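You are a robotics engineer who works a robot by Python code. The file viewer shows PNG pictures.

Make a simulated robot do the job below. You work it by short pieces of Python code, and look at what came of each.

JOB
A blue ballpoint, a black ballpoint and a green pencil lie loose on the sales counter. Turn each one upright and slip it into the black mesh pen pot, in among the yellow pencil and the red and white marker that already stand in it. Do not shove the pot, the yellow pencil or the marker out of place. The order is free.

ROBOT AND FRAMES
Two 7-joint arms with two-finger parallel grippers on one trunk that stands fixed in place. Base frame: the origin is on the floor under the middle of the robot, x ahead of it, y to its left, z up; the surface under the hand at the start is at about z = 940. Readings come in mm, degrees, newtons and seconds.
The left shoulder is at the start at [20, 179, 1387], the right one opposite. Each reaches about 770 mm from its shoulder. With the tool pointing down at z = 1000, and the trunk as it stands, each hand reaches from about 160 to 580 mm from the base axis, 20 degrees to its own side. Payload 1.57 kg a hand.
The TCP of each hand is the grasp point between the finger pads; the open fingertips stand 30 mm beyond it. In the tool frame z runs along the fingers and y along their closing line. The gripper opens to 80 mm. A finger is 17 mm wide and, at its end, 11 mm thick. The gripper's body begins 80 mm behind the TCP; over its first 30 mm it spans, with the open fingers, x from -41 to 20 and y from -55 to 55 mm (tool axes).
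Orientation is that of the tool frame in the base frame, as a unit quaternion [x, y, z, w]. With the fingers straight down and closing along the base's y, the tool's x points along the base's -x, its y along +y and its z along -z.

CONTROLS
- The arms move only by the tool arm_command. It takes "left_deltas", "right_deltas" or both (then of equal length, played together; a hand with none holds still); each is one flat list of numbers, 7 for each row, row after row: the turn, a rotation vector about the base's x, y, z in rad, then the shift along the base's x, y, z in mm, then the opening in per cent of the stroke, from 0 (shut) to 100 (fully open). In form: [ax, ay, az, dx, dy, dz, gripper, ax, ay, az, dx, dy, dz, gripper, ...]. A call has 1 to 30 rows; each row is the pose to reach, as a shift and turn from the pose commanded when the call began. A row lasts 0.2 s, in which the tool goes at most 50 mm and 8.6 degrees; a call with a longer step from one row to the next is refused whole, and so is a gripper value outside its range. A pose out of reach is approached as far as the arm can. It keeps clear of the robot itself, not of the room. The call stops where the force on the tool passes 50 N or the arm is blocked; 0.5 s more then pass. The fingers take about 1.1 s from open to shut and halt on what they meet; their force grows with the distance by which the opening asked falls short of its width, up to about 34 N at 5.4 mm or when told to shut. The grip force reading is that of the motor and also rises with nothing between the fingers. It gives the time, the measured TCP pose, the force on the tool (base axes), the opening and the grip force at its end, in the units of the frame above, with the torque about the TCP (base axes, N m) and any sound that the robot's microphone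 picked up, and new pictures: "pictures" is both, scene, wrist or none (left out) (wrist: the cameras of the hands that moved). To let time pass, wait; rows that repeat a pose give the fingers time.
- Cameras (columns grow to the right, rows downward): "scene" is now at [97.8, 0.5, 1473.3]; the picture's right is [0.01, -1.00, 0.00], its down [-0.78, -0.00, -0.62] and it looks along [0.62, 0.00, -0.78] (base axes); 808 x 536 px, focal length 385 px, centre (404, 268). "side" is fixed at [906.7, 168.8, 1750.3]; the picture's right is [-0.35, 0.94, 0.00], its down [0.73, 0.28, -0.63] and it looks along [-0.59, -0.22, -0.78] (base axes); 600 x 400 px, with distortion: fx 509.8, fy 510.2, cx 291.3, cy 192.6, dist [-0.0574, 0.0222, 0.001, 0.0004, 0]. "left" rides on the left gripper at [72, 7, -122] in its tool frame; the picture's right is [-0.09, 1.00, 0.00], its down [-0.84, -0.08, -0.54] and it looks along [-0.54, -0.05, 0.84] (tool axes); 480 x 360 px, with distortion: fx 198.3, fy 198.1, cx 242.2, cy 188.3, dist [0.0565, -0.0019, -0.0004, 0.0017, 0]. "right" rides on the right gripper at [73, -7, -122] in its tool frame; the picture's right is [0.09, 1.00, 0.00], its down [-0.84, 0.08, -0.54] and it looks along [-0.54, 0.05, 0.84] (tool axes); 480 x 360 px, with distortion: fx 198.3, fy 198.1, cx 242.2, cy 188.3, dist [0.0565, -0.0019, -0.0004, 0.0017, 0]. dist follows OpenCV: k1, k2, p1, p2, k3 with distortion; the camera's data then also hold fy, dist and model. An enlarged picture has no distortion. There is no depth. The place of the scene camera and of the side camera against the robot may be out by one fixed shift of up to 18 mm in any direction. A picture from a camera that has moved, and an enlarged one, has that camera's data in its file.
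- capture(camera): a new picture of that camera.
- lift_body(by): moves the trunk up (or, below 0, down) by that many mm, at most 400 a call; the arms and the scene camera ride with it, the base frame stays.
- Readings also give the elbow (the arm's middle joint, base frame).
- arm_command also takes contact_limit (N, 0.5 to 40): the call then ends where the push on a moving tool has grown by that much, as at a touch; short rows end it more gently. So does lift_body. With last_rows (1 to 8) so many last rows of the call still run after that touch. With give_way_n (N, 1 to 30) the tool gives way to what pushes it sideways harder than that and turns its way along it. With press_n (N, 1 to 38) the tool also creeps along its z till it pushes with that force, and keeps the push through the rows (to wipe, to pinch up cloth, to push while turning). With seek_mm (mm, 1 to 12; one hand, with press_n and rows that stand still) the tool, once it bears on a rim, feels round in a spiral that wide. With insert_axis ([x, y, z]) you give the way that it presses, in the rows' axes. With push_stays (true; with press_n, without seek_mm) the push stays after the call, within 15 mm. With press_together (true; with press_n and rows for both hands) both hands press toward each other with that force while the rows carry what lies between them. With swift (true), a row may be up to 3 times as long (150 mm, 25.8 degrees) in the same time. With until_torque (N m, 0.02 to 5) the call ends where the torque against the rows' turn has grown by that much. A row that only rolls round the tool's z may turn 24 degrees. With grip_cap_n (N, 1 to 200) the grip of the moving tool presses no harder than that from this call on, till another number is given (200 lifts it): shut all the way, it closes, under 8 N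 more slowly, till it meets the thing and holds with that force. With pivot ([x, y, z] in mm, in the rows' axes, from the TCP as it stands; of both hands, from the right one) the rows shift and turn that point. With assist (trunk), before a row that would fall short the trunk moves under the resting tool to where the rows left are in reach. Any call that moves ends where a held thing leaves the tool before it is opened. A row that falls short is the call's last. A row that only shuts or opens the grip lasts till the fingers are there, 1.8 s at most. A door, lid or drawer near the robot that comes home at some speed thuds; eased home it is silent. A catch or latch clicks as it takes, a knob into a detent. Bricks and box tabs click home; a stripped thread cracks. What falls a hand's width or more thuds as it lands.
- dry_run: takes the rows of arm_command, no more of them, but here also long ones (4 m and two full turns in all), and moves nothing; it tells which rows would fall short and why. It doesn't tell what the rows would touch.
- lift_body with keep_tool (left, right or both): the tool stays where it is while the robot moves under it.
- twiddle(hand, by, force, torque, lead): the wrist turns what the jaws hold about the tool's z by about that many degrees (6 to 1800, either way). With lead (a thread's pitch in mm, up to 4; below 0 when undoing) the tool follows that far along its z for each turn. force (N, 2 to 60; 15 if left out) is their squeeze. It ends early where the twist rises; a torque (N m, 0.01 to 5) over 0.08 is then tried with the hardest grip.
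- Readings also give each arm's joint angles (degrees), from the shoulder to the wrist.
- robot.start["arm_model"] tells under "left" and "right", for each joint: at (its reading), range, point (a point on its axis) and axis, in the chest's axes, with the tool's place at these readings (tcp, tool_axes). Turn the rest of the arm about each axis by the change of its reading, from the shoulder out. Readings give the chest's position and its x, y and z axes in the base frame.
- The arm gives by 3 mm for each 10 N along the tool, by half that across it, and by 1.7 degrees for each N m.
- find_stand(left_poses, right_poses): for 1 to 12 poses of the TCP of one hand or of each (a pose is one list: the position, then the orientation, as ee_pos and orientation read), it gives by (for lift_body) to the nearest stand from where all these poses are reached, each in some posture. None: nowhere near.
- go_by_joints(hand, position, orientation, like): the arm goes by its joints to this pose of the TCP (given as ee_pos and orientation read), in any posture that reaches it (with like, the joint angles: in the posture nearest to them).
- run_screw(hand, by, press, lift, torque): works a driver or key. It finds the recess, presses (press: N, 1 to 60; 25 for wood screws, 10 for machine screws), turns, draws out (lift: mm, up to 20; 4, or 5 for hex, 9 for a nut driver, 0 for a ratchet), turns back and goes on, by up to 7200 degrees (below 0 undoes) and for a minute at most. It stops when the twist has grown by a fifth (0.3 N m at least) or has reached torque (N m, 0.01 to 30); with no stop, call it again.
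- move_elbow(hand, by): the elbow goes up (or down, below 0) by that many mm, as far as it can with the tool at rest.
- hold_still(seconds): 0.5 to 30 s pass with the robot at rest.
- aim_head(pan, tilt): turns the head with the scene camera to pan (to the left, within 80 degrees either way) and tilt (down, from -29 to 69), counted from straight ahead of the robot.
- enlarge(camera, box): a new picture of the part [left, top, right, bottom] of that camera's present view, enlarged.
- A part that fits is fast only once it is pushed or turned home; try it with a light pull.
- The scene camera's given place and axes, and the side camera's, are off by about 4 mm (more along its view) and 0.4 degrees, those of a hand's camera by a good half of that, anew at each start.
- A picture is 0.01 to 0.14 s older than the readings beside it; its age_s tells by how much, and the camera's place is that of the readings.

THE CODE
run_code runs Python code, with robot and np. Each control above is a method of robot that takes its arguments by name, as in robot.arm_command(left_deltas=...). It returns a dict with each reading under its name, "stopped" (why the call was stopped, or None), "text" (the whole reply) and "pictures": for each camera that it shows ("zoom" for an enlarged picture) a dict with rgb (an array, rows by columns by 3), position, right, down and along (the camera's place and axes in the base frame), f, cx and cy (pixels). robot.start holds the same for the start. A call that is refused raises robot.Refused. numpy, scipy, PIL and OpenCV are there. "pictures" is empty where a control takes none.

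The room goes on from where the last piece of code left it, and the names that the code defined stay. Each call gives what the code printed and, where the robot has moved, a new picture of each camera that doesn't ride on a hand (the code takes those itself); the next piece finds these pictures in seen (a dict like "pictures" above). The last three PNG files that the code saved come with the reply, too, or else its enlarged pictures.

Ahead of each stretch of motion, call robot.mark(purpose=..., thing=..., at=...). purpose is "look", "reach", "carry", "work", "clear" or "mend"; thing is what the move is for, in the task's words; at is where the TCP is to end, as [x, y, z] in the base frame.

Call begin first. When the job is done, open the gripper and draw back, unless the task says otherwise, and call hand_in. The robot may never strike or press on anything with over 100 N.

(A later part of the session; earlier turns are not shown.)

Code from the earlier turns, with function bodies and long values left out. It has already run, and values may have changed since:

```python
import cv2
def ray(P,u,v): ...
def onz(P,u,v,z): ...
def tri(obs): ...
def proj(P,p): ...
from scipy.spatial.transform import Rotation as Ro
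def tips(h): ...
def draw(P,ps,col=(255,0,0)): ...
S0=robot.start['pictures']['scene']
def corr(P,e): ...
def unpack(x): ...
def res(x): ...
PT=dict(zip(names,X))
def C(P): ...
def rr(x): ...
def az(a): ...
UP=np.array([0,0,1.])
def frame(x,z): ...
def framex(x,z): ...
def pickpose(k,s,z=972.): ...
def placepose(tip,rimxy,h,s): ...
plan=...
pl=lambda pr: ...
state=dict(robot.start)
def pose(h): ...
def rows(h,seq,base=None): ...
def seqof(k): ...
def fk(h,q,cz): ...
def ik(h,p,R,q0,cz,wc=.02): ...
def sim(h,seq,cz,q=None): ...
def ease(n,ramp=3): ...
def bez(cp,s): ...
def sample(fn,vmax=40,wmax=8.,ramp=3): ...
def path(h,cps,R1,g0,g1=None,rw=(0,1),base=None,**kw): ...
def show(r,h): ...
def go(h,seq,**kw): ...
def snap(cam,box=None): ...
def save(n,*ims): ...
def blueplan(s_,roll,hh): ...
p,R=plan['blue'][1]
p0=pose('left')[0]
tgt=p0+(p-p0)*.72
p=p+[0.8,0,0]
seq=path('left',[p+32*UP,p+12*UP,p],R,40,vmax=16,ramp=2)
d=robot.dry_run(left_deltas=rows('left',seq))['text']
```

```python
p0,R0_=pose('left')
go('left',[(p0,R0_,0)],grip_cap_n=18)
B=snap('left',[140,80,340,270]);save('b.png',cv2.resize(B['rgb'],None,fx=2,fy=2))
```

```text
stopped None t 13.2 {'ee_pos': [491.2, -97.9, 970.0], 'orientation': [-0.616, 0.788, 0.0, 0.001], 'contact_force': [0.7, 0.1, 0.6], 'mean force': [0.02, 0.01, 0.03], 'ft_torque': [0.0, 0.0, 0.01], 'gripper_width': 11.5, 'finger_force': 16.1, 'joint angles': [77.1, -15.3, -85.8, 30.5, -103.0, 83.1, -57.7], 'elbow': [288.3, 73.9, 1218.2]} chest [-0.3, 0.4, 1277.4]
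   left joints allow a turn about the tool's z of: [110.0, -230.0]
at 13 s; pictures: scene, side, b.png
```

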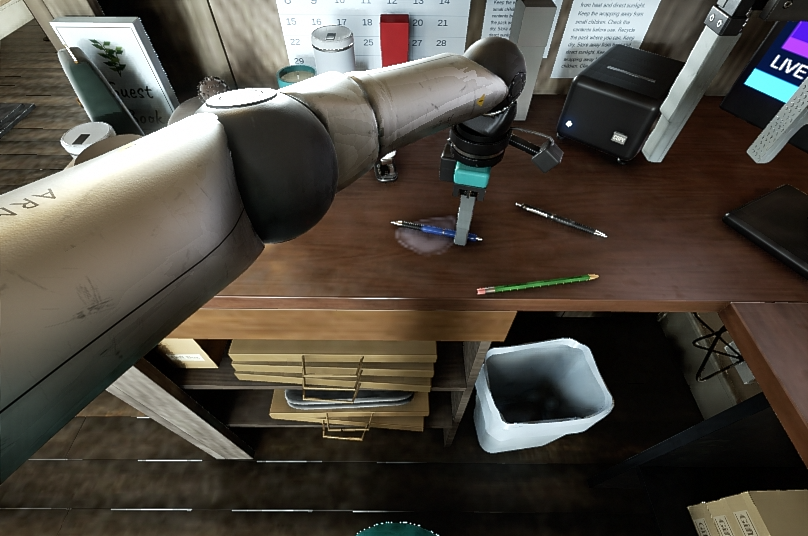

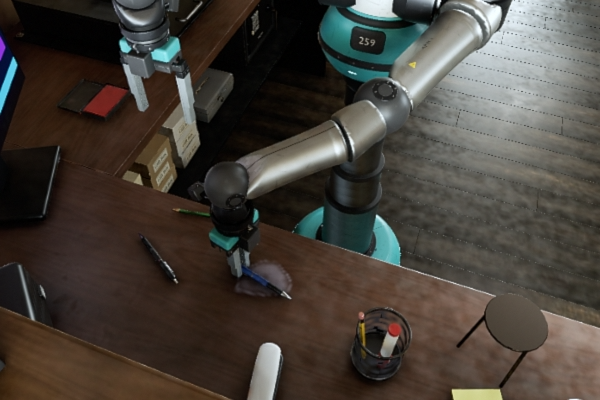

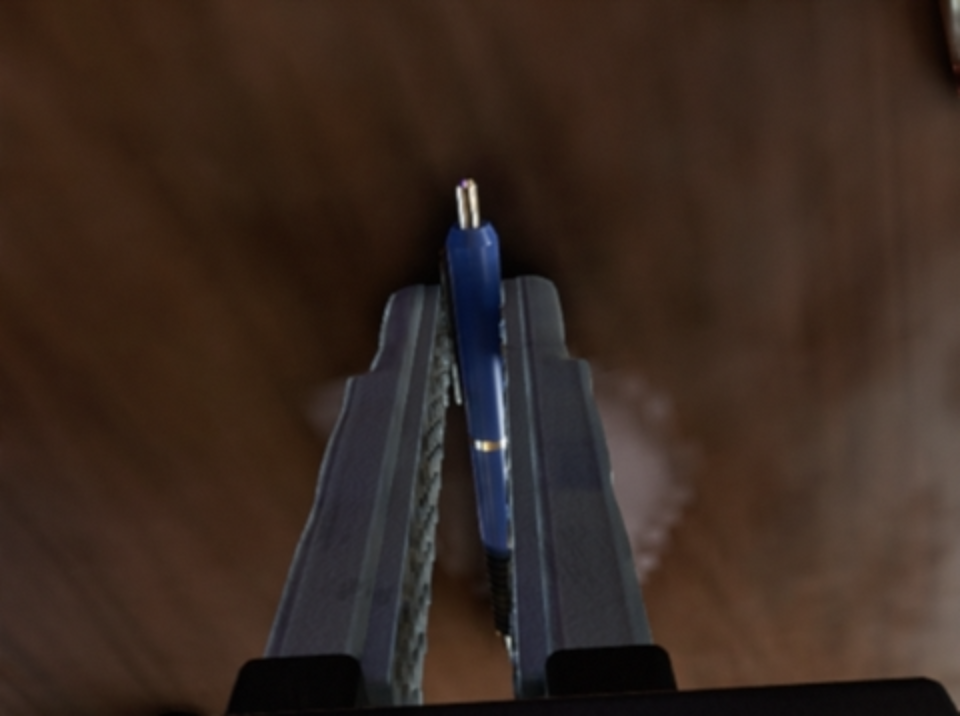

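```python
POT=np.array([563.7,173.7])
def seg(a,b,n=20): return np.linspace(np.array(a,float),np.array(b,float),n)
th=np.linspace(0,2*np.pi,48)
OBS={'yellow':(seg(PT['yel_bot'],PT['yel_top'],50),4),'marker':(seg([573.8,187.5,945],PT['mark_top'],50),9.5),
'rim':(np.c_[POT[0]+40*np.cos(th),POT[1]+40*np.sin(th),1036+0*th],2),
'stool':(np.vstack([np.c_[498+45*np.cos(th),348+45*np.sin(th),1073+0*th],seg([500,299,940],[500,320,1070]),seg([462,376,940],[475,365,1070])]),3),
'stapler':(seg([590,20,975],[720,40,975]),22)}
def handpts(tip,end):
    H=[(np.array([x,y,z]),0) for x in(-8.5,8.5) for y in(-20,20) for z in np.linspace(-80,30,12)]
    H+=[(np.array([x,y,z]),0) for x in(-41,20) for y in(-58,0,58) for z in(-80,-110,-140)]
    H+=[(np.array([0,0,z]),45) for z in(-160,-210)]+[(np.array([80,0,-135]),30)]
    return np.array([a for a,b in H]),np.array([b for a,b in H]),seg(tip,end,30)
def clear(seq,tip=None,end=None):
    Hp,Hr,Pp=handpts(tip if tip is not None else [0,0,0],end if end is not None else [0,0,0]);o={}
    for p,R,g in seq:
        a=p+R.apply(Hp);b=p+R.apply(Pp)
        for k,(Q,r) in OBS.items():
            v=[(np.linalg.norm(a[:,None]-Q,axis=2).min(1)-Hr).min()-r,np.linalg.norm(b[:,None]-Q,axis=2).min()-r-5]
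            o[k]=np.minimum(o.get(k,[999,999]),v)
        o['table']=np.minimum(o.get('table',[999,999]),[(a[:,2]-Hr).min()-940,b[:,2].min()-940])
    print({k:v.round().tolist() for k,v in o.items()})
tipT=np.array([-109.5,1.2,24.5]);endT=np.array([31,1.2,24.5])
Rp=plan['blue'][2][1]
hov=np.array([544,187,1058.])-Rp.apply(tipT)
p0,R0_=pose('left')
seq=path('left',[p0+[-5,0,130],hov+[-60,-60,70],hov+[-10,0,45],hov],Rp,0,rw=(.07,.85),vmax=40,wmax=7.5)
print(len(seq));clear(seq,tipT,endT)
for p,R,g in seq:print(p.round(),(p+R.apply(tipT)).round(),(p+R.apply([0,0,-210])).round(),(p+R.apply([80,0,-135])).round())
print(robot.dry_run(left_deltas=rows('left',seq+[(hov-113*UP,Rp,0)]))['text'])
sim('left',seq[::3],1277)
```

```text
21
{'yellow': [74.0, 48.0], 'marker': [76.0, 15.0], 'rim': [118.0, 20.0], 'stool': [45.0, 111.0], 'stapler': [105.0, 48.0], 'table': [9.0, 15.0]}
[491. -97. 979.] [516.   9. 955.] [ 490.  -98. 1189.] [ 471. -175. 1114.]
[ 490.  -93. 1002.] [515.  14. 978.] [ 489.  -93. 1212.] [ 470. -170. 1137.]
[ 488.  -83. 1025.] [508.  23. 993.] [ 480.  -68. 1234.] [ 468. -152. 1164.]
[ 486.  -69. 1048.] [ 501.   34. 1007.] [ 466.  -35. 1254.] [ 464. -126. 1192.]
[ 484.  -52. 1070.] [ 494.   48. 1020.] [ 452.    0. 1271.] [ 459.  -96. 1218.]
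[ 483.  -32. 1091.] [ 488.   63. 1031.] [ 437.   36. 1284.] [ 453.  -64. 1241.]
[ 482.  -10. 1110.] [ 483.   79. 1042.] [ 422.   72. 1293.] [ 447.  -30. 1262.]
[ 481.   12. 1128.] [ 479.   95. 1051.] [ 406.  107. 1299.] [ 440.    5. 1279.]
[ 481.   36. 1143.] [ 477.  110. 1059.] [ 391.  140. 1302.] [ 433.   39. 1293.]
[ 481.   59. 1157.] [ 477.  124. 1066.] [ 377.  171. 1300.] [ 426.   73. 1303.]
[ 482.   81. 1169.] [ 477.  137. 1072.] [ 363.  198. 1296.] [ 419.  105. 1310.]
[ 484.  102. 1178.] [ 480.  149. 1076.] [ 351.  222. 1288.] [ 412.  135. 1314.]
[ 486.  123. 1186.] [ 484.  159. 1080.] [ 340.  242. 1278.] [ 405.  162. 1314.]
[ 489.  141. 1191.] [ 490.  166. 1082.] [ 330.  257. 1264.] [ 399.  186. 1312.]
[ 492.  157. 1194.] [ 496.  172. 1083.] [ 322.  267. 1249.] [ 394.  207. 1306.]
[ 496.  172. 1195.] [ 505.  176. 1083.] [ 316.  273. 1231.] [ 389.  224. 1297.]
[ 500.  184. 1194.] [ 514.  178. 1083.] [ 311.  275. 1213.] [ 384.  237. 1286.]
[ 504.  193. 1192.] [ 523.  179. 1082.] [ 309.  272. 1193.] [ 380.  247. 1272.]
[ 507.  200. 1188.] [ 533.  178. 1081.] [ 308.  265. 1175.] [ 377.  252. 1259.]
[ 515.  209. 1173.] [ 541.  186. 1067.] [ 315.  272. 1158.] [ 384.  261. 1243.]
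[ 518.  210. 1165.] [ 544.  187. 1058.] [ 318.  273. 1149.] [ 387.  262. 1234.]
every row is in reach
[491. -97. 979.] [  78.  -15.  -86.   32. -102.   84.  -57.] err 0.0 min6 84 elb [ 288.   79. 1223.] wr [ 491.  -98. 1189.]
[ 486.  -69. 1048.] [  81.    6.  -80.   68. -101.   84.  -36.] err 0.1 min6 84 elb [ 309.  184. 1237.] wr [ 467.  -35. 1254.]
[ 482.  -10. 1110.] [  79.   29.  -71.   96. -104.   75.  -19.] err 0.0 min6 75 elb [ 284.  297. 1233.] wr [ 422.   72. 1293.]
[ 481.   59. 1157.] [  72.   48.  -62.  113. -107.   62.   -8.] err 0.0 min6 62 elb [ 225.  381. 1224.] wr [ 377.  171. 1301.]
[ 486.  123. 1186.] [  61.   64.  -55.  121. -114.   41.    5.] err 0.0 min6 41 elb [ 156.  431. 1219.] wr [ 340.  242. 1278.]
[ 496.  172. 1195.] [  35.   68.  -36.  124. -142.   26.   32.] err 0.1 min6 26 elb [ 110.  443. 1188.] wr [ 316.  274. 1232.]
[ 507.  200. 1188.] [  11.   46.  -11.  123. -164.   26.   40.] err 0.1 min6 26 elb [  85.  384. 1079.] wr [ 308.  265. 1175.]
at 13 s; pictures: scene, side
```

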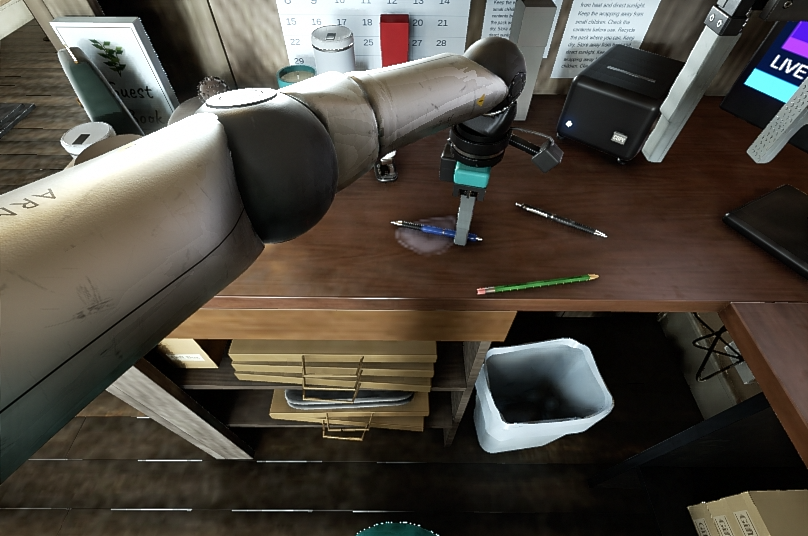

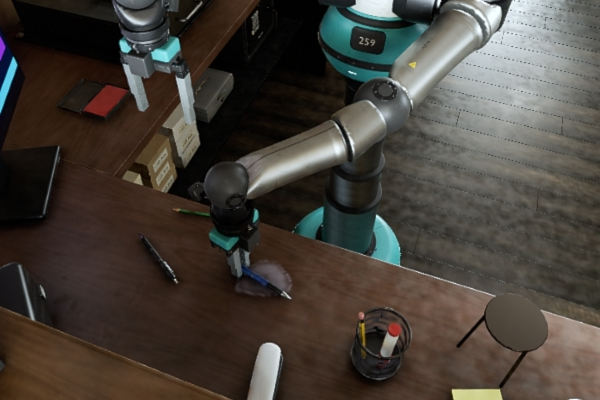

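```python
hov=np.array([543,187,1066.])-Rp.apply(tipT)
seq=path('left',[p0+[-5,0,130],hov+[-60,-60,60],hov+[-15,0,35],hov],Rp,0,rw=(.07,.96),vmax=38,wmax=7.5,ramp=4)
d=robot.dry_run(left_deltas=rows('left',seq+[(hov-121*UP,Rp,0)]))['text'];print(len(seq),d);clear(seq,tipT,endT)
def lookpot(h,tipT,endT):
    p,R=pose(h);ps=[p+R.apply(tipT),p+R.apply(endT)];out=[]
    for cam in('scene','side'):
        P=snap(cam);uv=np.array([proj(P,q) for q in ps+[np.r_[POT+d,z] for d in([45,45],[-45,-45],[45,-45],[-45,45]) for z in(940,1040)]])
        lo=np.maximum(uv.min(0)-6,0);hi=np.minimum(uv.max(0)+6,P['rgb'].shape[1::-1])
        out.append(snap(cam,np.r_[lo,hi]))
    out.append(snap(h,[150,90,330,280]))
    ps+=[PT['yel_top'],PT['mark_top']]+list(OBS['rim'][0][::6])
    save('a.png',draw(out[0],ps,(0,255,0)));save('b.png',cv2.resize(draw(out[1],ps,(0,255,0)),None,fx=1.5,fy=1.5));save('c.png',cv2.resize(draw(out[2],ps,(0,255,0)),None,fx=2,fy=2))
    print('tip',ps[0].round(1),'end',ps[1].round(1));return out
if d.startswith('every'):
    robot.mark(purpose='carry',thing='blue ballpoint',at=[float(v) for v in np.array([549,185,945.])-Rp.apply(tipT)])
    go('left',seq)
    V=lookpot('left',tipT,endT)
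```

```text
22 every row is in reach
{'yellow': [79.0, 50.0], 'marker': [83.0, 16.0], 'rim': [126.0, 27.0], 'stool': [52.0, 98.0], 'stapler': [105.0, 48.0], 'table': [6.0, 12.0]}
stopped None t 18.0 {'ee_pos': [517.2, 211.3, 1172.4], 'orientation': [0.678, -0.059, 0.716, 0.157], 'contact_force': [0.4, -0.2, -0.3], 'ft_torque': [0.02, 0.01, 0.01], 'gripper_width': 11.5, 'finger_force': 15.8, 'joint angles': [9.2, 42.8, -8.9, 118.7, -160.2, 21.5, 33.5], 'elbow': [82.3, 371.8, 1068.5]} chest [-0.3, 0.4, 1277.3]
   left joints allow a turn about the tool's z of: [210.0, -190.0]
tip [ 543.6  187.  1066.1] end [ 539.2  207.4 1205. ]
at 18 s; pictures: scene, side, a.png, b.png, c.png
```

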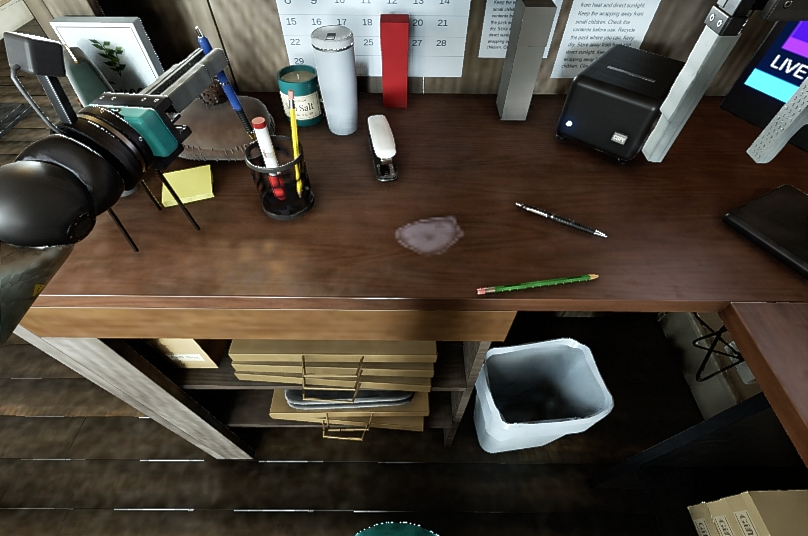

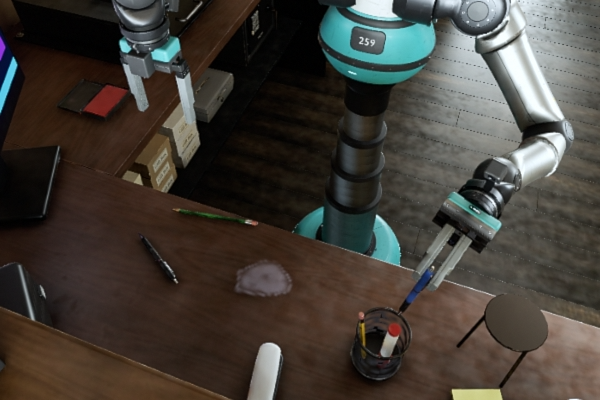

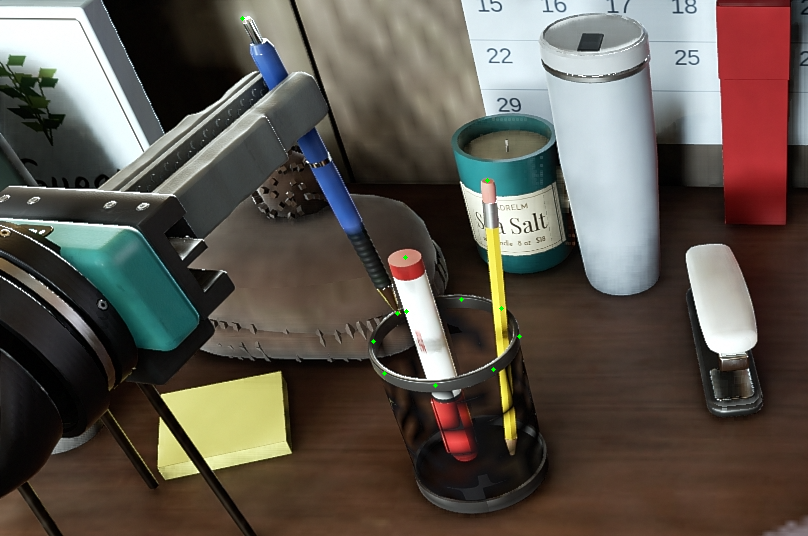

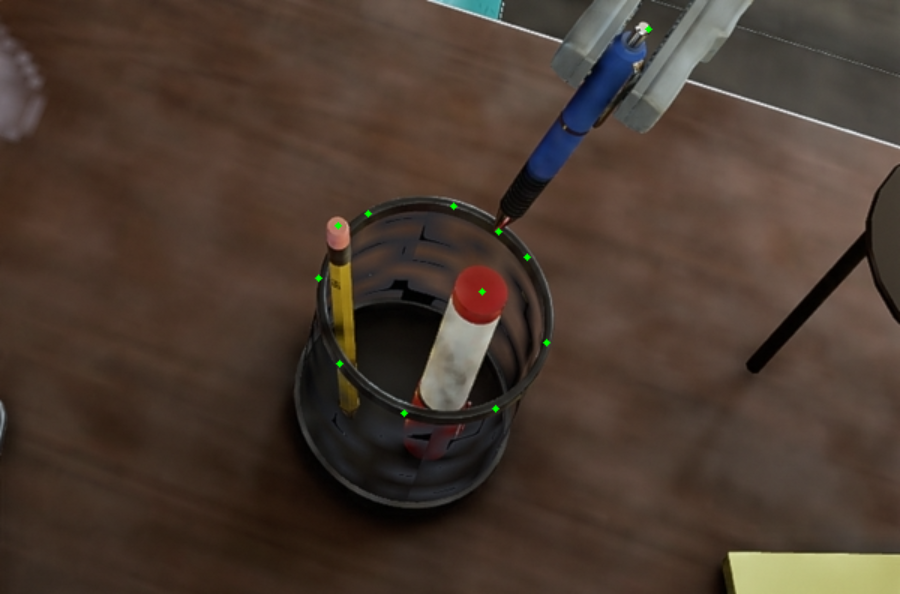

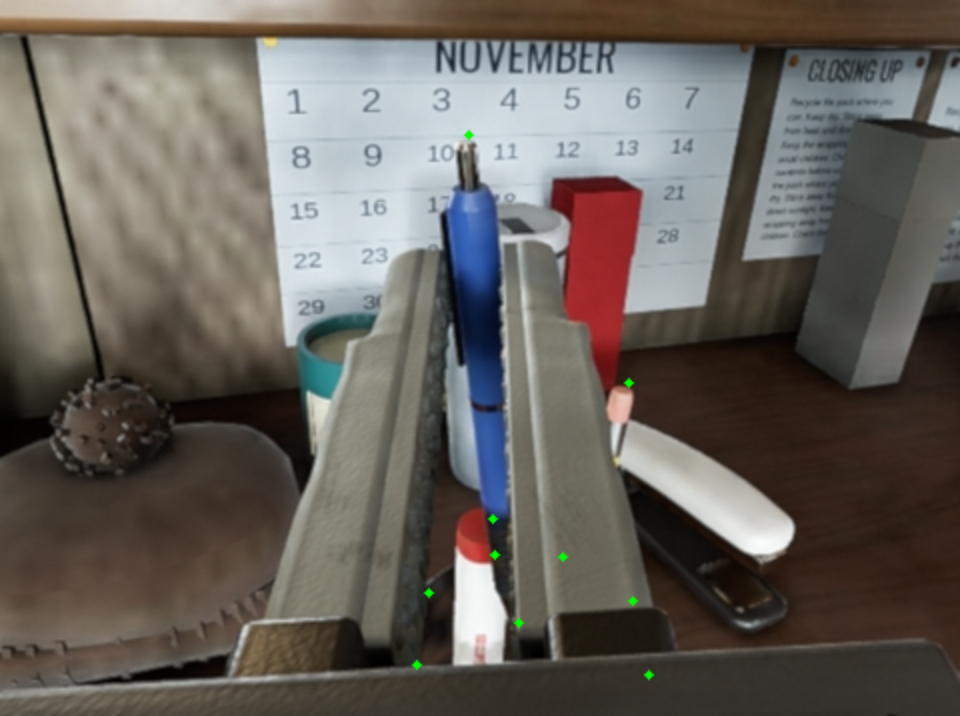

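```python
fin=np.array([548.5,184,948.])-Rp.apply(tipT)
p0,_=pose('left')
seq=path('left',[p0-60*UP,fin],Rp,0,vmax=16,ramp=3)
clear(seq,tipT,endT)
d=robot.dry_run(left_deltas=rows('left',seq))['text'];print(len(seq),d)
if d.startswith('every'):
    go('left',seq)
    V=lookpot('left',tipT,endT)
```

```text
{'yellow': [45.0, 28.0], 'marker': [20.0, 11.0], 'rim': [8.0, 4.0], 'stool': [20.0, 100.0], 'stapler': [159.0, 144.0], 'table': [54.0, 8.0]}
10 every row is in reach
stopped None t 20.3 {'ee_pos': [522.9, 206.9, 1053.3], 'orientation': [0.678, -0.064, 0.716, 0.154], 'contact_force': [-1.2, 0.1, -0.4], 'ft_torque': [-0.02, 0.0, 0.0], 'gripper_width': 11.5, 'finger_force': 15.2, 'joint angles': [3.0, 33.7, -12.5, 102.5, -141.7, 2.4, 2.3], 'elbow': [59.2, 335.5, 1034.4]} chest [0.2, 0.9, 1277.1]
   left joints allow a turn about the tool's z of: [190.0, -230.0]
tip [549.5 183.8 946.8] end [ 544.8  202.6 1085.9]
at 20 s; pictures: scene, side, a.png, b.png, c.png
```

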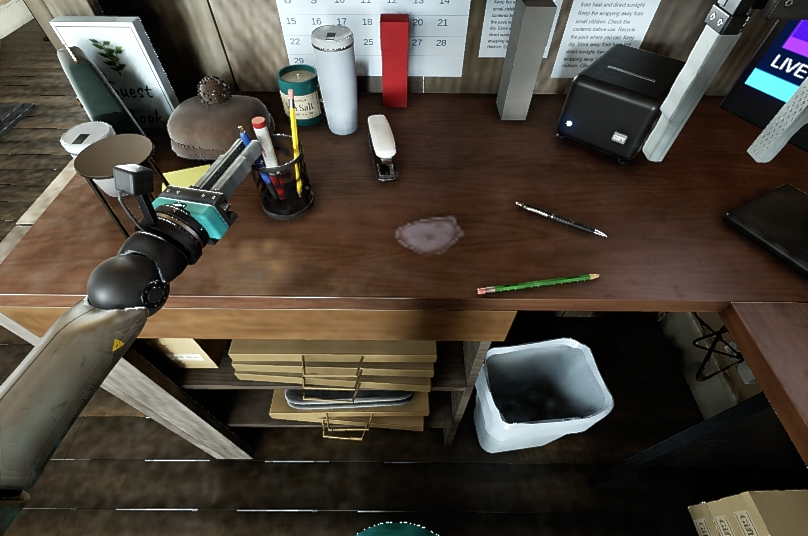

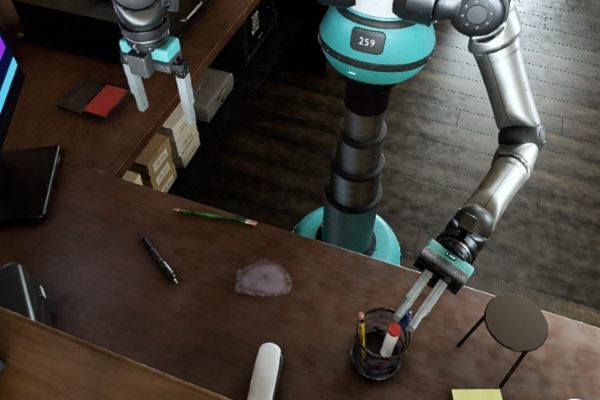

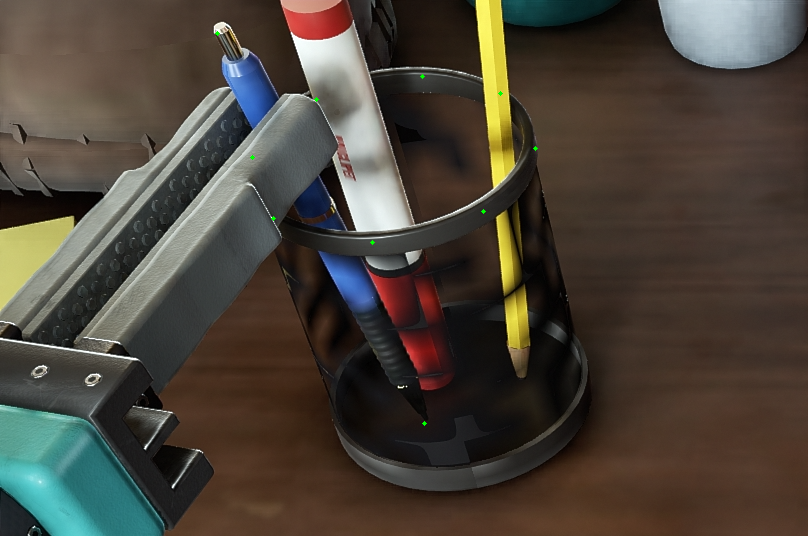

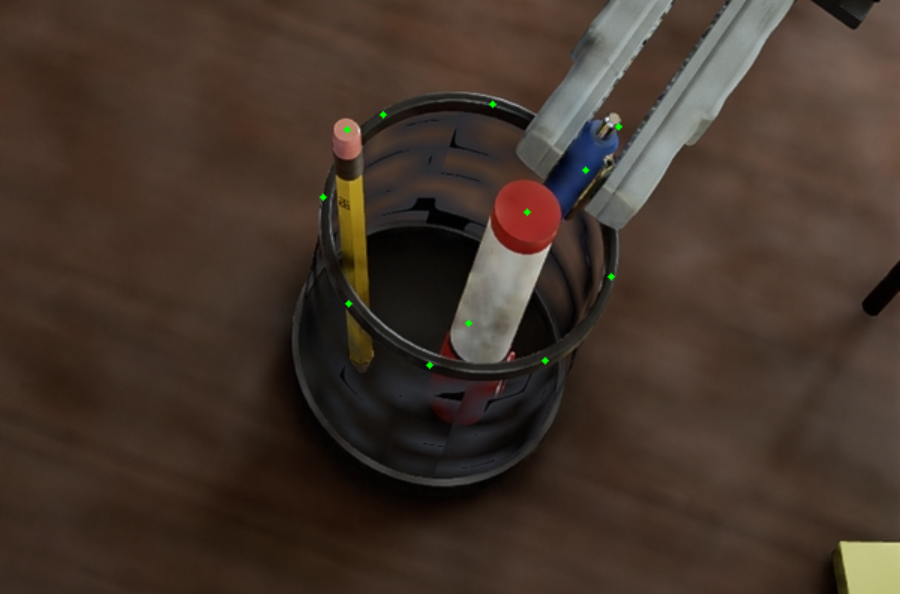

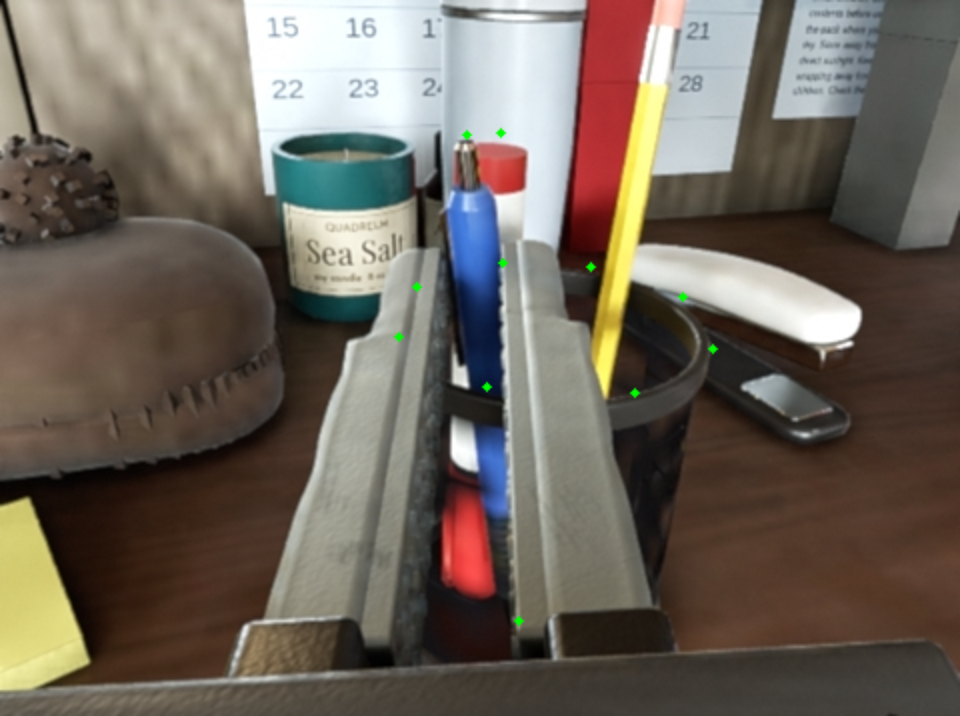

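```python
p0,R0_=pose('left');zt=R0_.apply([0,0,1])
park=np.array([405,262,1085.])
seq=[(p0,R0_,24),(p0,R0_,36)]+path('left',[p0-zt*55+10*UP,park],R0_,36,vmax=30,ramp=3)
clear(seq)
d=robot.dry_run(left_deltas=rows('left',seq))['text'];print(len(seq),d)
if d.startswith('every'):
    robot.mark(purpose='clear',thing='blue ballpoint',at=[float(v) for v in park])
    go('left',seq)
    A=snap('scene',[205,80,345,230]);B=snap('side',[320,285,450,390]);Cc=snap('scene',[460,180,630,310])
    save('a.png',A['rgb']);save('b.png',B['rgb']);save('c.png',draw(Cc,[PT[k] for k in('black_tip','black_end','green_tip','green_end')]))
```

```text
{'yellow': [44.0, 76.0], 'marker': [20.0, 40.0], 'rim': [7.0, 15.0], 'stool': [24.0, 68.0], 'stapler': [158.0, 186.0], 'table': [53.0, 113.0]}
10 every row is in reach
stopped None t 23.1 {'ee_pos': [403.6, 263.1, 1087.5], 'orientation': [0.679, -0.063, 0.715, 0.154], 'contact_force': [-0.1, -0.9, -0.2], 'ft_torque': [-0.02, 0.02, 0.02], 'gripper_width': 28.3, 'finger_force': 0.1, 'joint angles': [-30.5, 45.0, 9.7, 124.6, -134.7, -2.9, 4.8], 'elbow': [-59.3, 386.7, 1087.2]} chest [0.1, 0.9, 1277.1]
   left joints allow a turn about the tool's z of: [200.0, -200.0]
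at 23 s; pictures: scene, side, a.png, b.png, c.png
```

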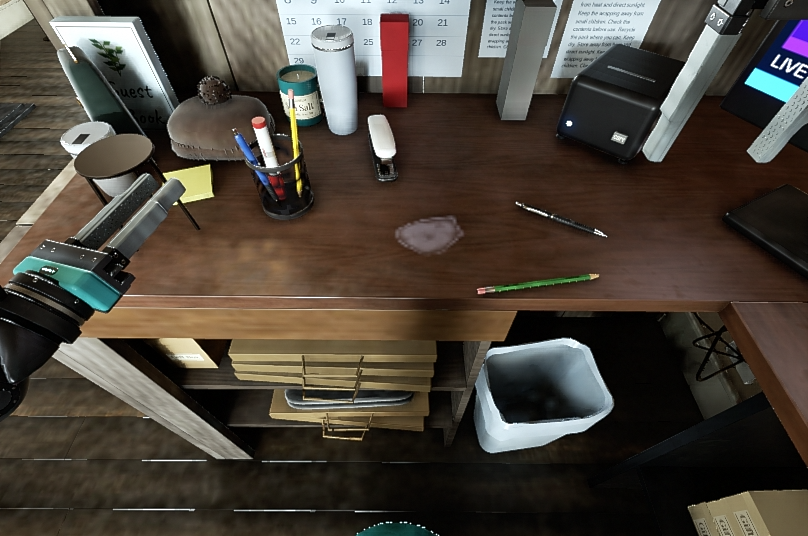

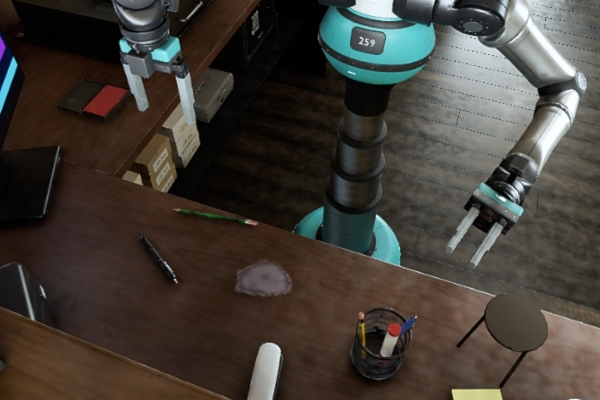

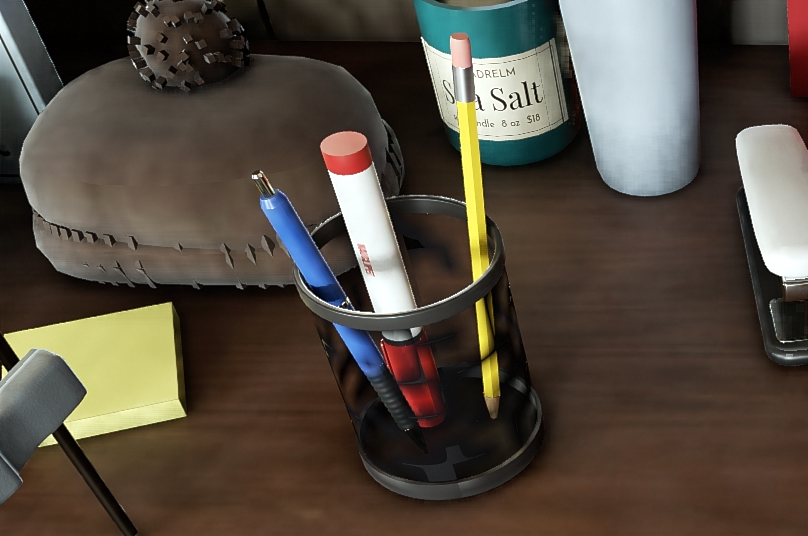

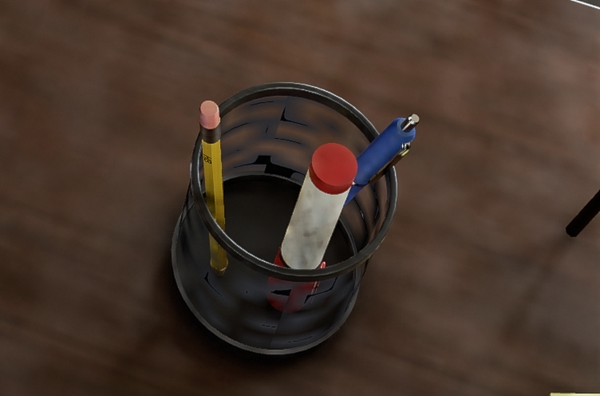

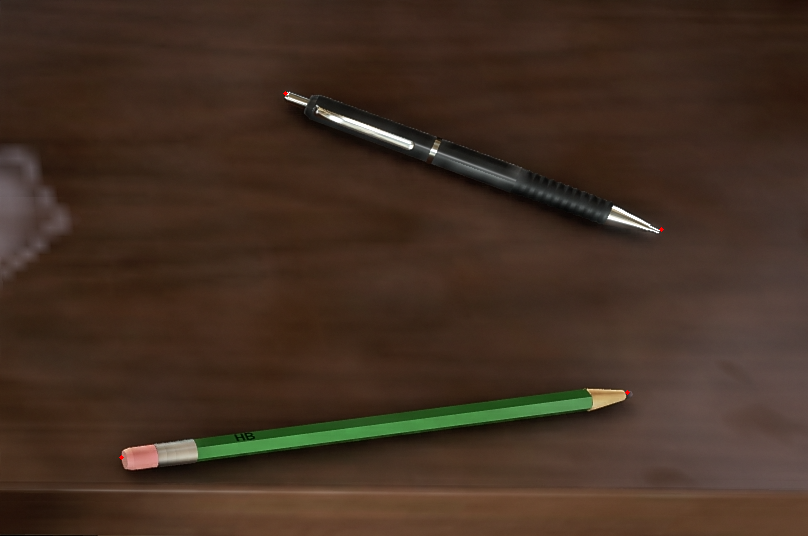

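```python
bt=tri([(A,258,175),(B,414,119)]);print('blue top',bt,'yel',tri([(A,459,36),(B,209,107)]),'marker',tri([(A,344,143),(B,334,163)]))
OBS['blue']=(seg([549.5,184,944],bt[0],50),5.5)
print('printer corners',onz(C(S0),541,182,940).round(),onz(C(S0),603,211,940).round())
p,R=pickpose('black',110,970.8)
tgt=p+40*UP
seq=path('right',[tgt+[-15,-5,90],tgt],R,100,40,rw=(0,.9),wmax=8.3)
d=robot.dry_run(right_deltas=rows('right',seq+[(p,R,40)]))['text'];print(len(seq),d)
if d.startswith('every'):
    robot.mark(purpose='reach',thing='black ballpoint',at=[float(v) for v in p])
    go('right',seq)
    B=snap('right',[130,60,350,280])
    ps=[PT['black_tip']-UP,PT['black_end']-UP,np.r_[pose('right')[0][:2],945.5]]
    save('b.png',cv2.resize(draw(B,ps),None,fx=2,fy=2))
```

```text
blue top (array([ 546.4,  210.1, 1083. ]), [0.1, 0.1]) yel (array([ 585.3,  137.1, 1115.2]), [0.0, 0.0]) marker (array([ 573. ,  186.1, 1080.1]), [0.0, 0.0])
printer corners [ 759. -306.  940.] [ 670. -412.  940.]
18 every row is in reach
stopped None t 27.1 {'ee_pos': [546.3, -218.7, 1011.1], 'orientation': [0.865, 0.502, -0.001, -0.001], 'contact_force': [0.7, 1.1, 1.0], 'ft_torque': [-0.02, -0.01, 0.04], 'gripper_width': 31.4, 'finger_force': 0.2, 'joint angles': [81.2, 28.2, -83.0, 50.1, -97.6, 87.2, -38.5], 'elbow': [284.1, -293.3, 1236.9]} chest [-0.6, 0.6, 1276.0]
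   right joints allow a turn about the tool's z of: [210.0, -130.0]
at 27 s; pictures: scene, side, b.png
```

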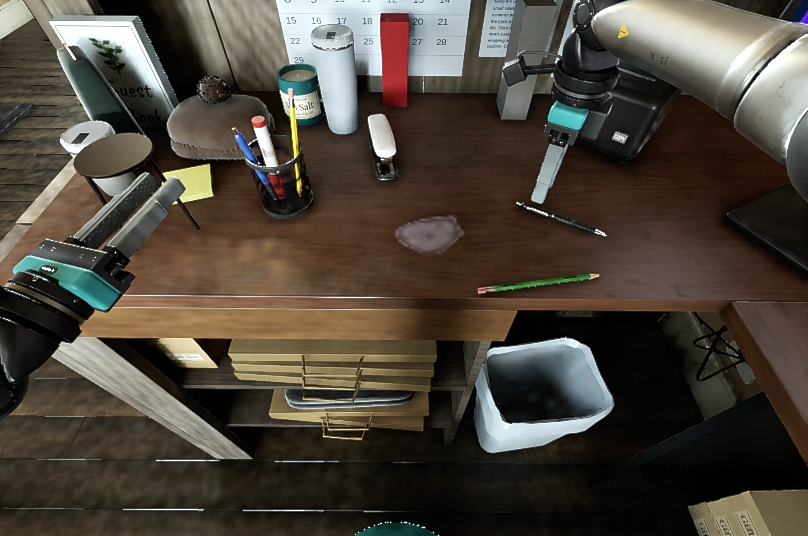

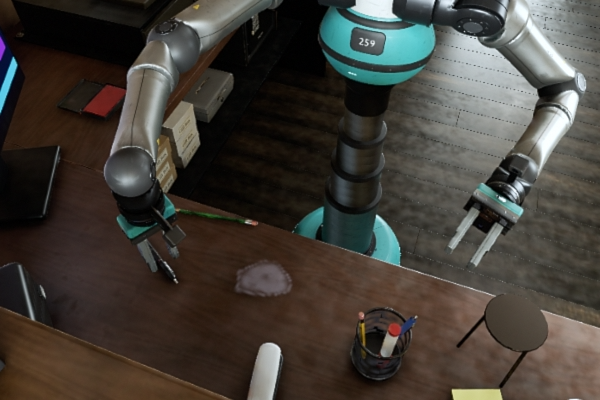

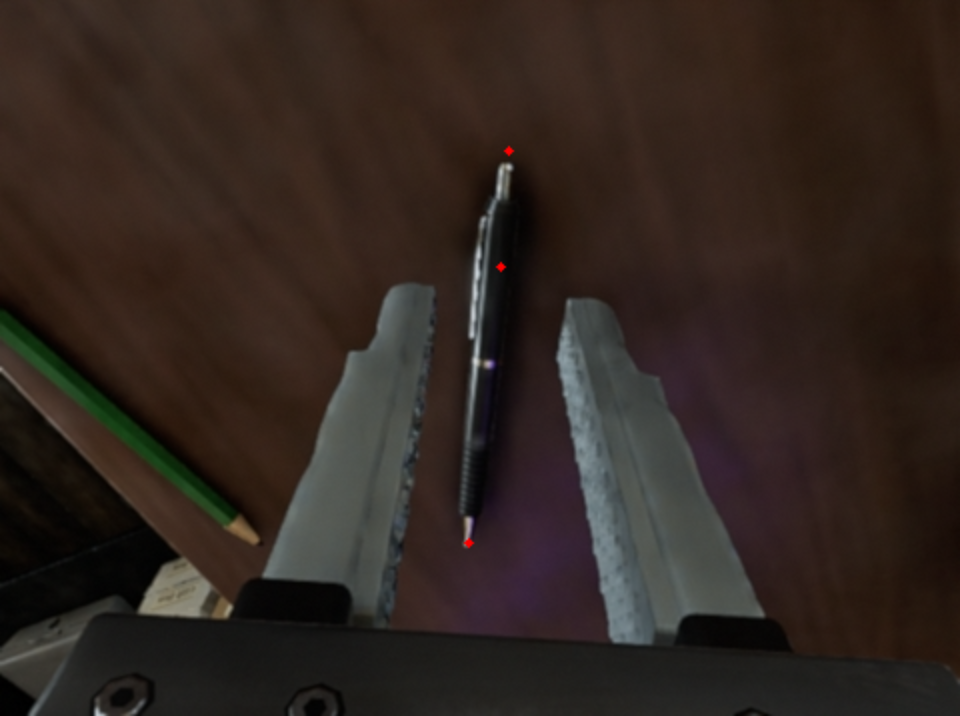

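```python
print(onz(B,253,82,945.5),onz(B,234,273,945.5))
PT['black_end']=onz(B,253,82,945.5);PT['black_tip']=onz(B,234,273,945.5)
p,R=pickpose('black',111,970.9);p=p+R.apply([0,-.8,0])
seq=path('right',[p+18*UP,p],R,40,vmax=14,ramp=2)
go('right',seq)
B=snap('right',[140,80,340,270]);save('b.png',cv2.resize(B['rgb'],None,fx=2,fy=2))
```

```text
[ 559.53040155 -193.4346421   945.5       ] [ 490.34586769 -314.8372833   945.5       ]
stopped None t 28.3 {'ee_pos': [545.2, -216.7, 970.3], 'orientation': [0.865, 0.502, -0.001, -0.001], 'contact_force': [0.0, -0.1, 0.3], 'ft_torque': [0.01, -0.01, 0.0], 'gripper_width': 31.4, 'finger_force': 0.1, 'joint angles': [77.3, 27.1, -83.8, 48.2, -98.6, 82.8, -39.3], 'elbow': [284.5, -283.9, 1221.5]} chest [-0.7, 0.4, 1276.0]
   right joints allow a turn about the tool's z of: [210.0, -130.0]
at 28 s; pictures: scene, side, b.png
```

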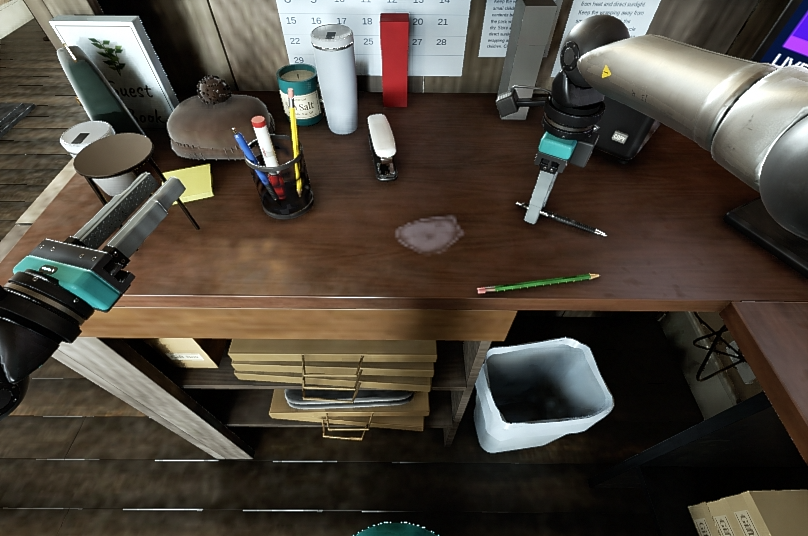

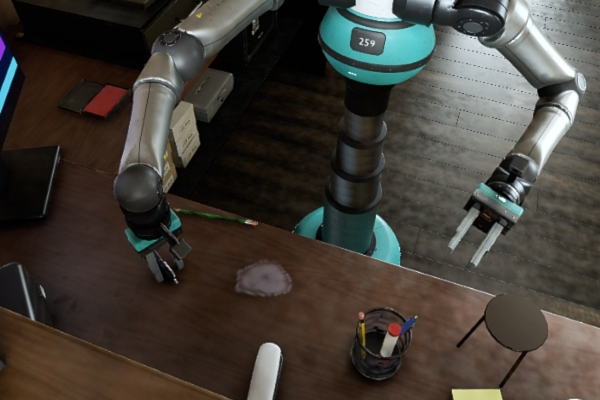

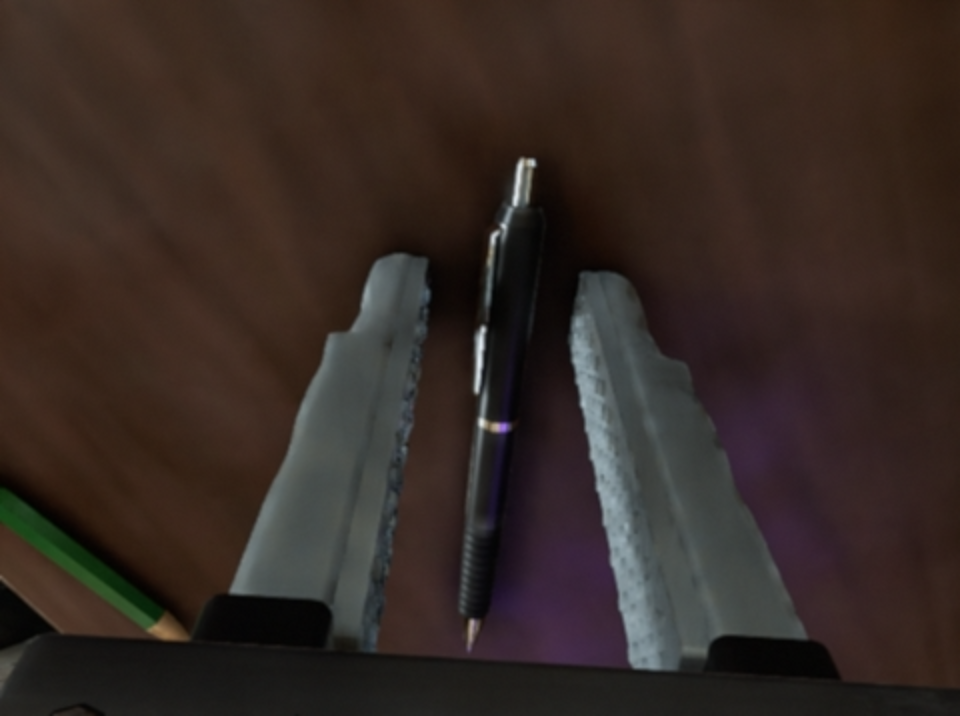

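```python
p0,R0_=pose('right')
go('right',[(p0,R0_,0)],grip_cap_n=18)
B=snap('right',[140,80,340,270]);save('b.png',cv2.resize(B['rgb'],None,fx=2,fy=2))
p0,R0_=pose('right')
tipT=np.array([-112,0.8,24.8]);endT=np.array([28,0.8,24.8])
tipF=np.array([546,169,946.5]);Rp=placepose(tipF,[535,175],53,112)[1]
hov=np.array([543,170,1064.])-Rp.apply(tipT)
seq=path('right',[p0+[-5,0,130],hov+[-50,-110,50],hov+[-15,-15,35],hov],Rp,0,rw=(.09,.96),vmax=42,wmax=7.5,ramp=4)
ins=path('right',[hov-60*UP,tipF-Rp.apply(tipT)],Rp,0,base=(hov,Rp),vmax=16)
clear(seq,tipT,endT);clear(ins,tipT,endT)
for p,R,g in seq:print(p.round(),(p+R.apply(tipT)).round())
print(len(seq),robot.dry_run(right_deltas=rows('right',seq+ins[-1:]))['text'])
```

```text
stopped None t 29.8 {'ee_pos': [545.3, -216.6, 970.1], 'orientation': [0.865, 0.502, -0.001, -0.001], 'contact_force': [0.3, 0.1, 0.3], 'mean force': [0.1, 0.06, 0.1], 'ft_torque': [0.0, 0.0, 0.03], 'gripper_width': 10.9, 'finger_force': 16.3, 'joint angles': [77.3, 27.1, -83.8, 48.1, -98.6, 82.8, -39.3], 'elbow': [284.5, -283.9, 1221.5]} chest [-0.7, 0.4, 1276.0]
   right joints allow a turn about the tool's z of: [210.0, -130.0]
{'yellow': [69.0, 38.0], 'marker': [84.0, 20.0], 'rim': [126.0, 27.0], 'stool': [140.0, 129.0], 'stapler': [151.0, 124.0], 'blue': [82.0, 26.0], 'table': [7.0, 12.0]}
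{'yellow': [34.0, 22.0], 'marker': [19.0, 19.0], 'rim': [11.0, 4.0], 'stool': [108.0, 120.0], 'stapler': [70.0, 129.0], 'blue': [24.0, 5.0], 'table': [66.0, 6.0]}
[ 545. -216.  977.] [ 490. -314.  952.]
[ 543. -213.  995.] [ 489. -311.  970.]
[ 540. -202. 1022.] [ 485. -300.  995.]
[ 534. -182. 1052.] [ 481. -276. 1013.]
[ 527. -154. 1080.] [ 477. -244. 1029.]
[ 520. -123. 1106.] [ 474. -208. 1043.]
[ 513.  -90. 1128.] [ 472. -170. 1055.]
[ 507.  -56. 1147.] [ 471. -128. 1066.]
[ 502.  -19. 1164.] [ 473.  -84. 1074.]
[ 498.   17. 1178.] [ 476.  -38. 1080.]
[ 496.   52. 1188.] [ 482.    7. 1084.]
[ 497.   82. 1194.] [ 490.   48. 1084.]
[ 498.  108. 1195.] [ 501.   85. 1083.]
[ 502.  129. 1193.] [ 513.  117. 1080.]
[ 506.  143. 1189.] [ 525.  142. 1076.]
[ 509.  151. 1184.] [ 534.  158. 1072.]
[ 512.  155. 1180.] [ 540.  167. 1069.]
[ 514.  158. 1174.] [ 543.  170. 1064.]
18 every row is in reach
at 30 s; pictures: scene, side, b.png
```

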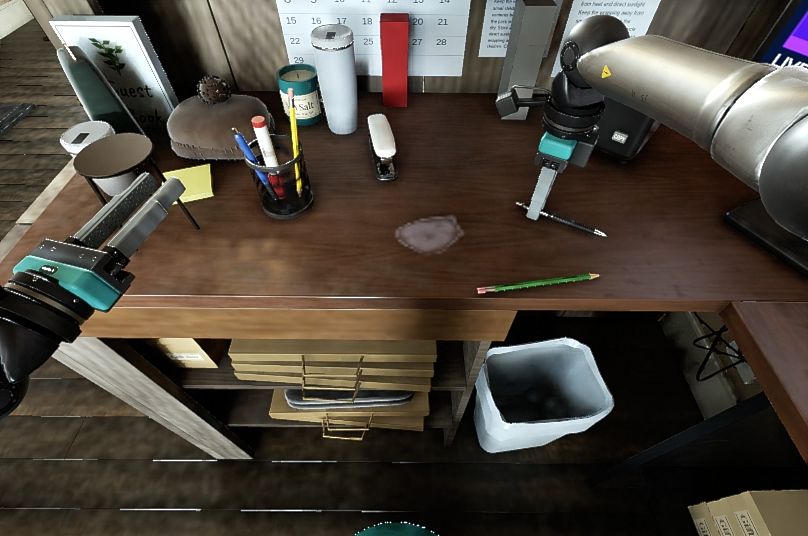

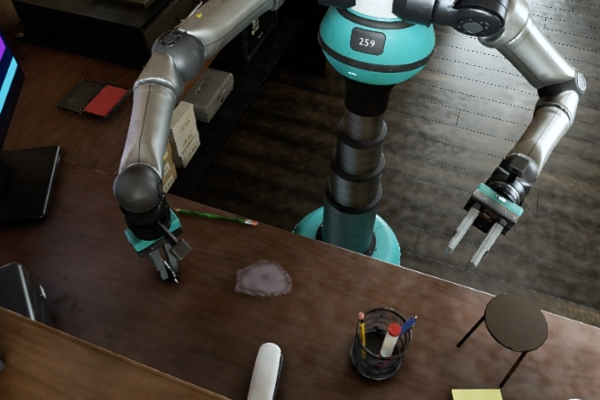

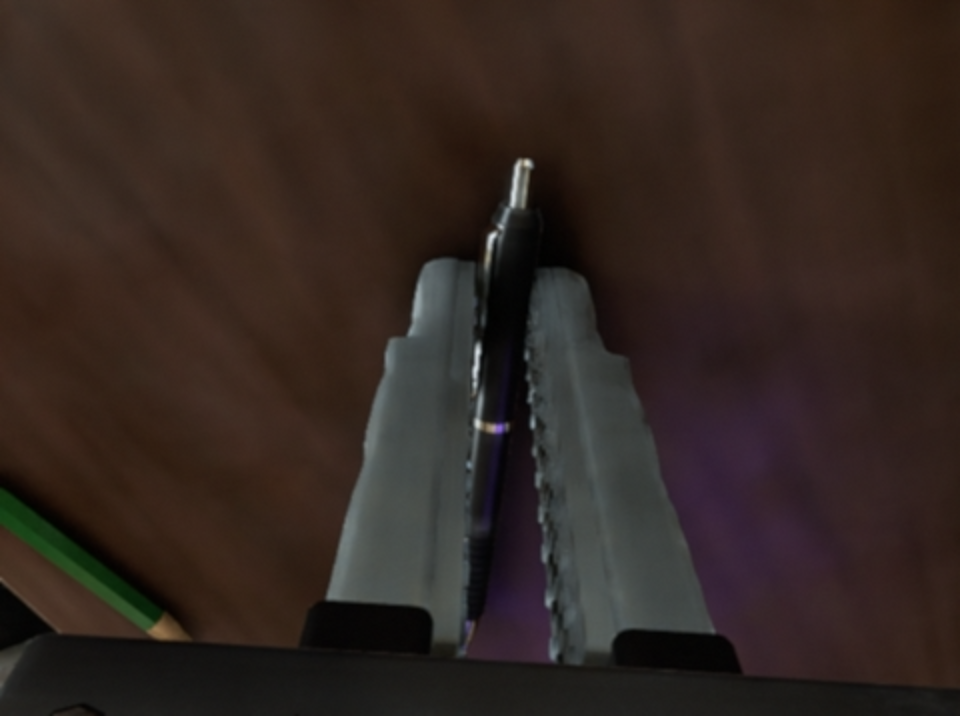

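```python
robot.mark(purpose='carry',thing='black ballpoint',at=[float(v) for v in ins[-1][0]])
go('right',seq)
V=lookpot('right',tipT,endT)
```

```text
stopped None t 33.8 {'ee_pos': [512.7, 157.9, 1174.4], 'orientation': [0.604, 0.353, 0.66, -0.275], 'contact_force': [-0.2, -0.2, -0.3], 'ft_torque': [0.0, 0.03, -0.01], 'gripper_width': 10.7, 'finger_force': 16.9, 'joint angles': [48.3, 14.4, -56.6, 95.7, -156.4, 20.2, 16.4], 'elbow': [245.8, -227.8, 1097.5]} chest [0.3, 1.4, 1277.1]
   right joints allow a turn about the tool's z of: [110.0, -200.0]
tip [ 541.7  170.1 1064.1] end [ 524.9  179.  1202.8]
at 34 s; pictures: scene, side, a.png, b.png, c.png
```

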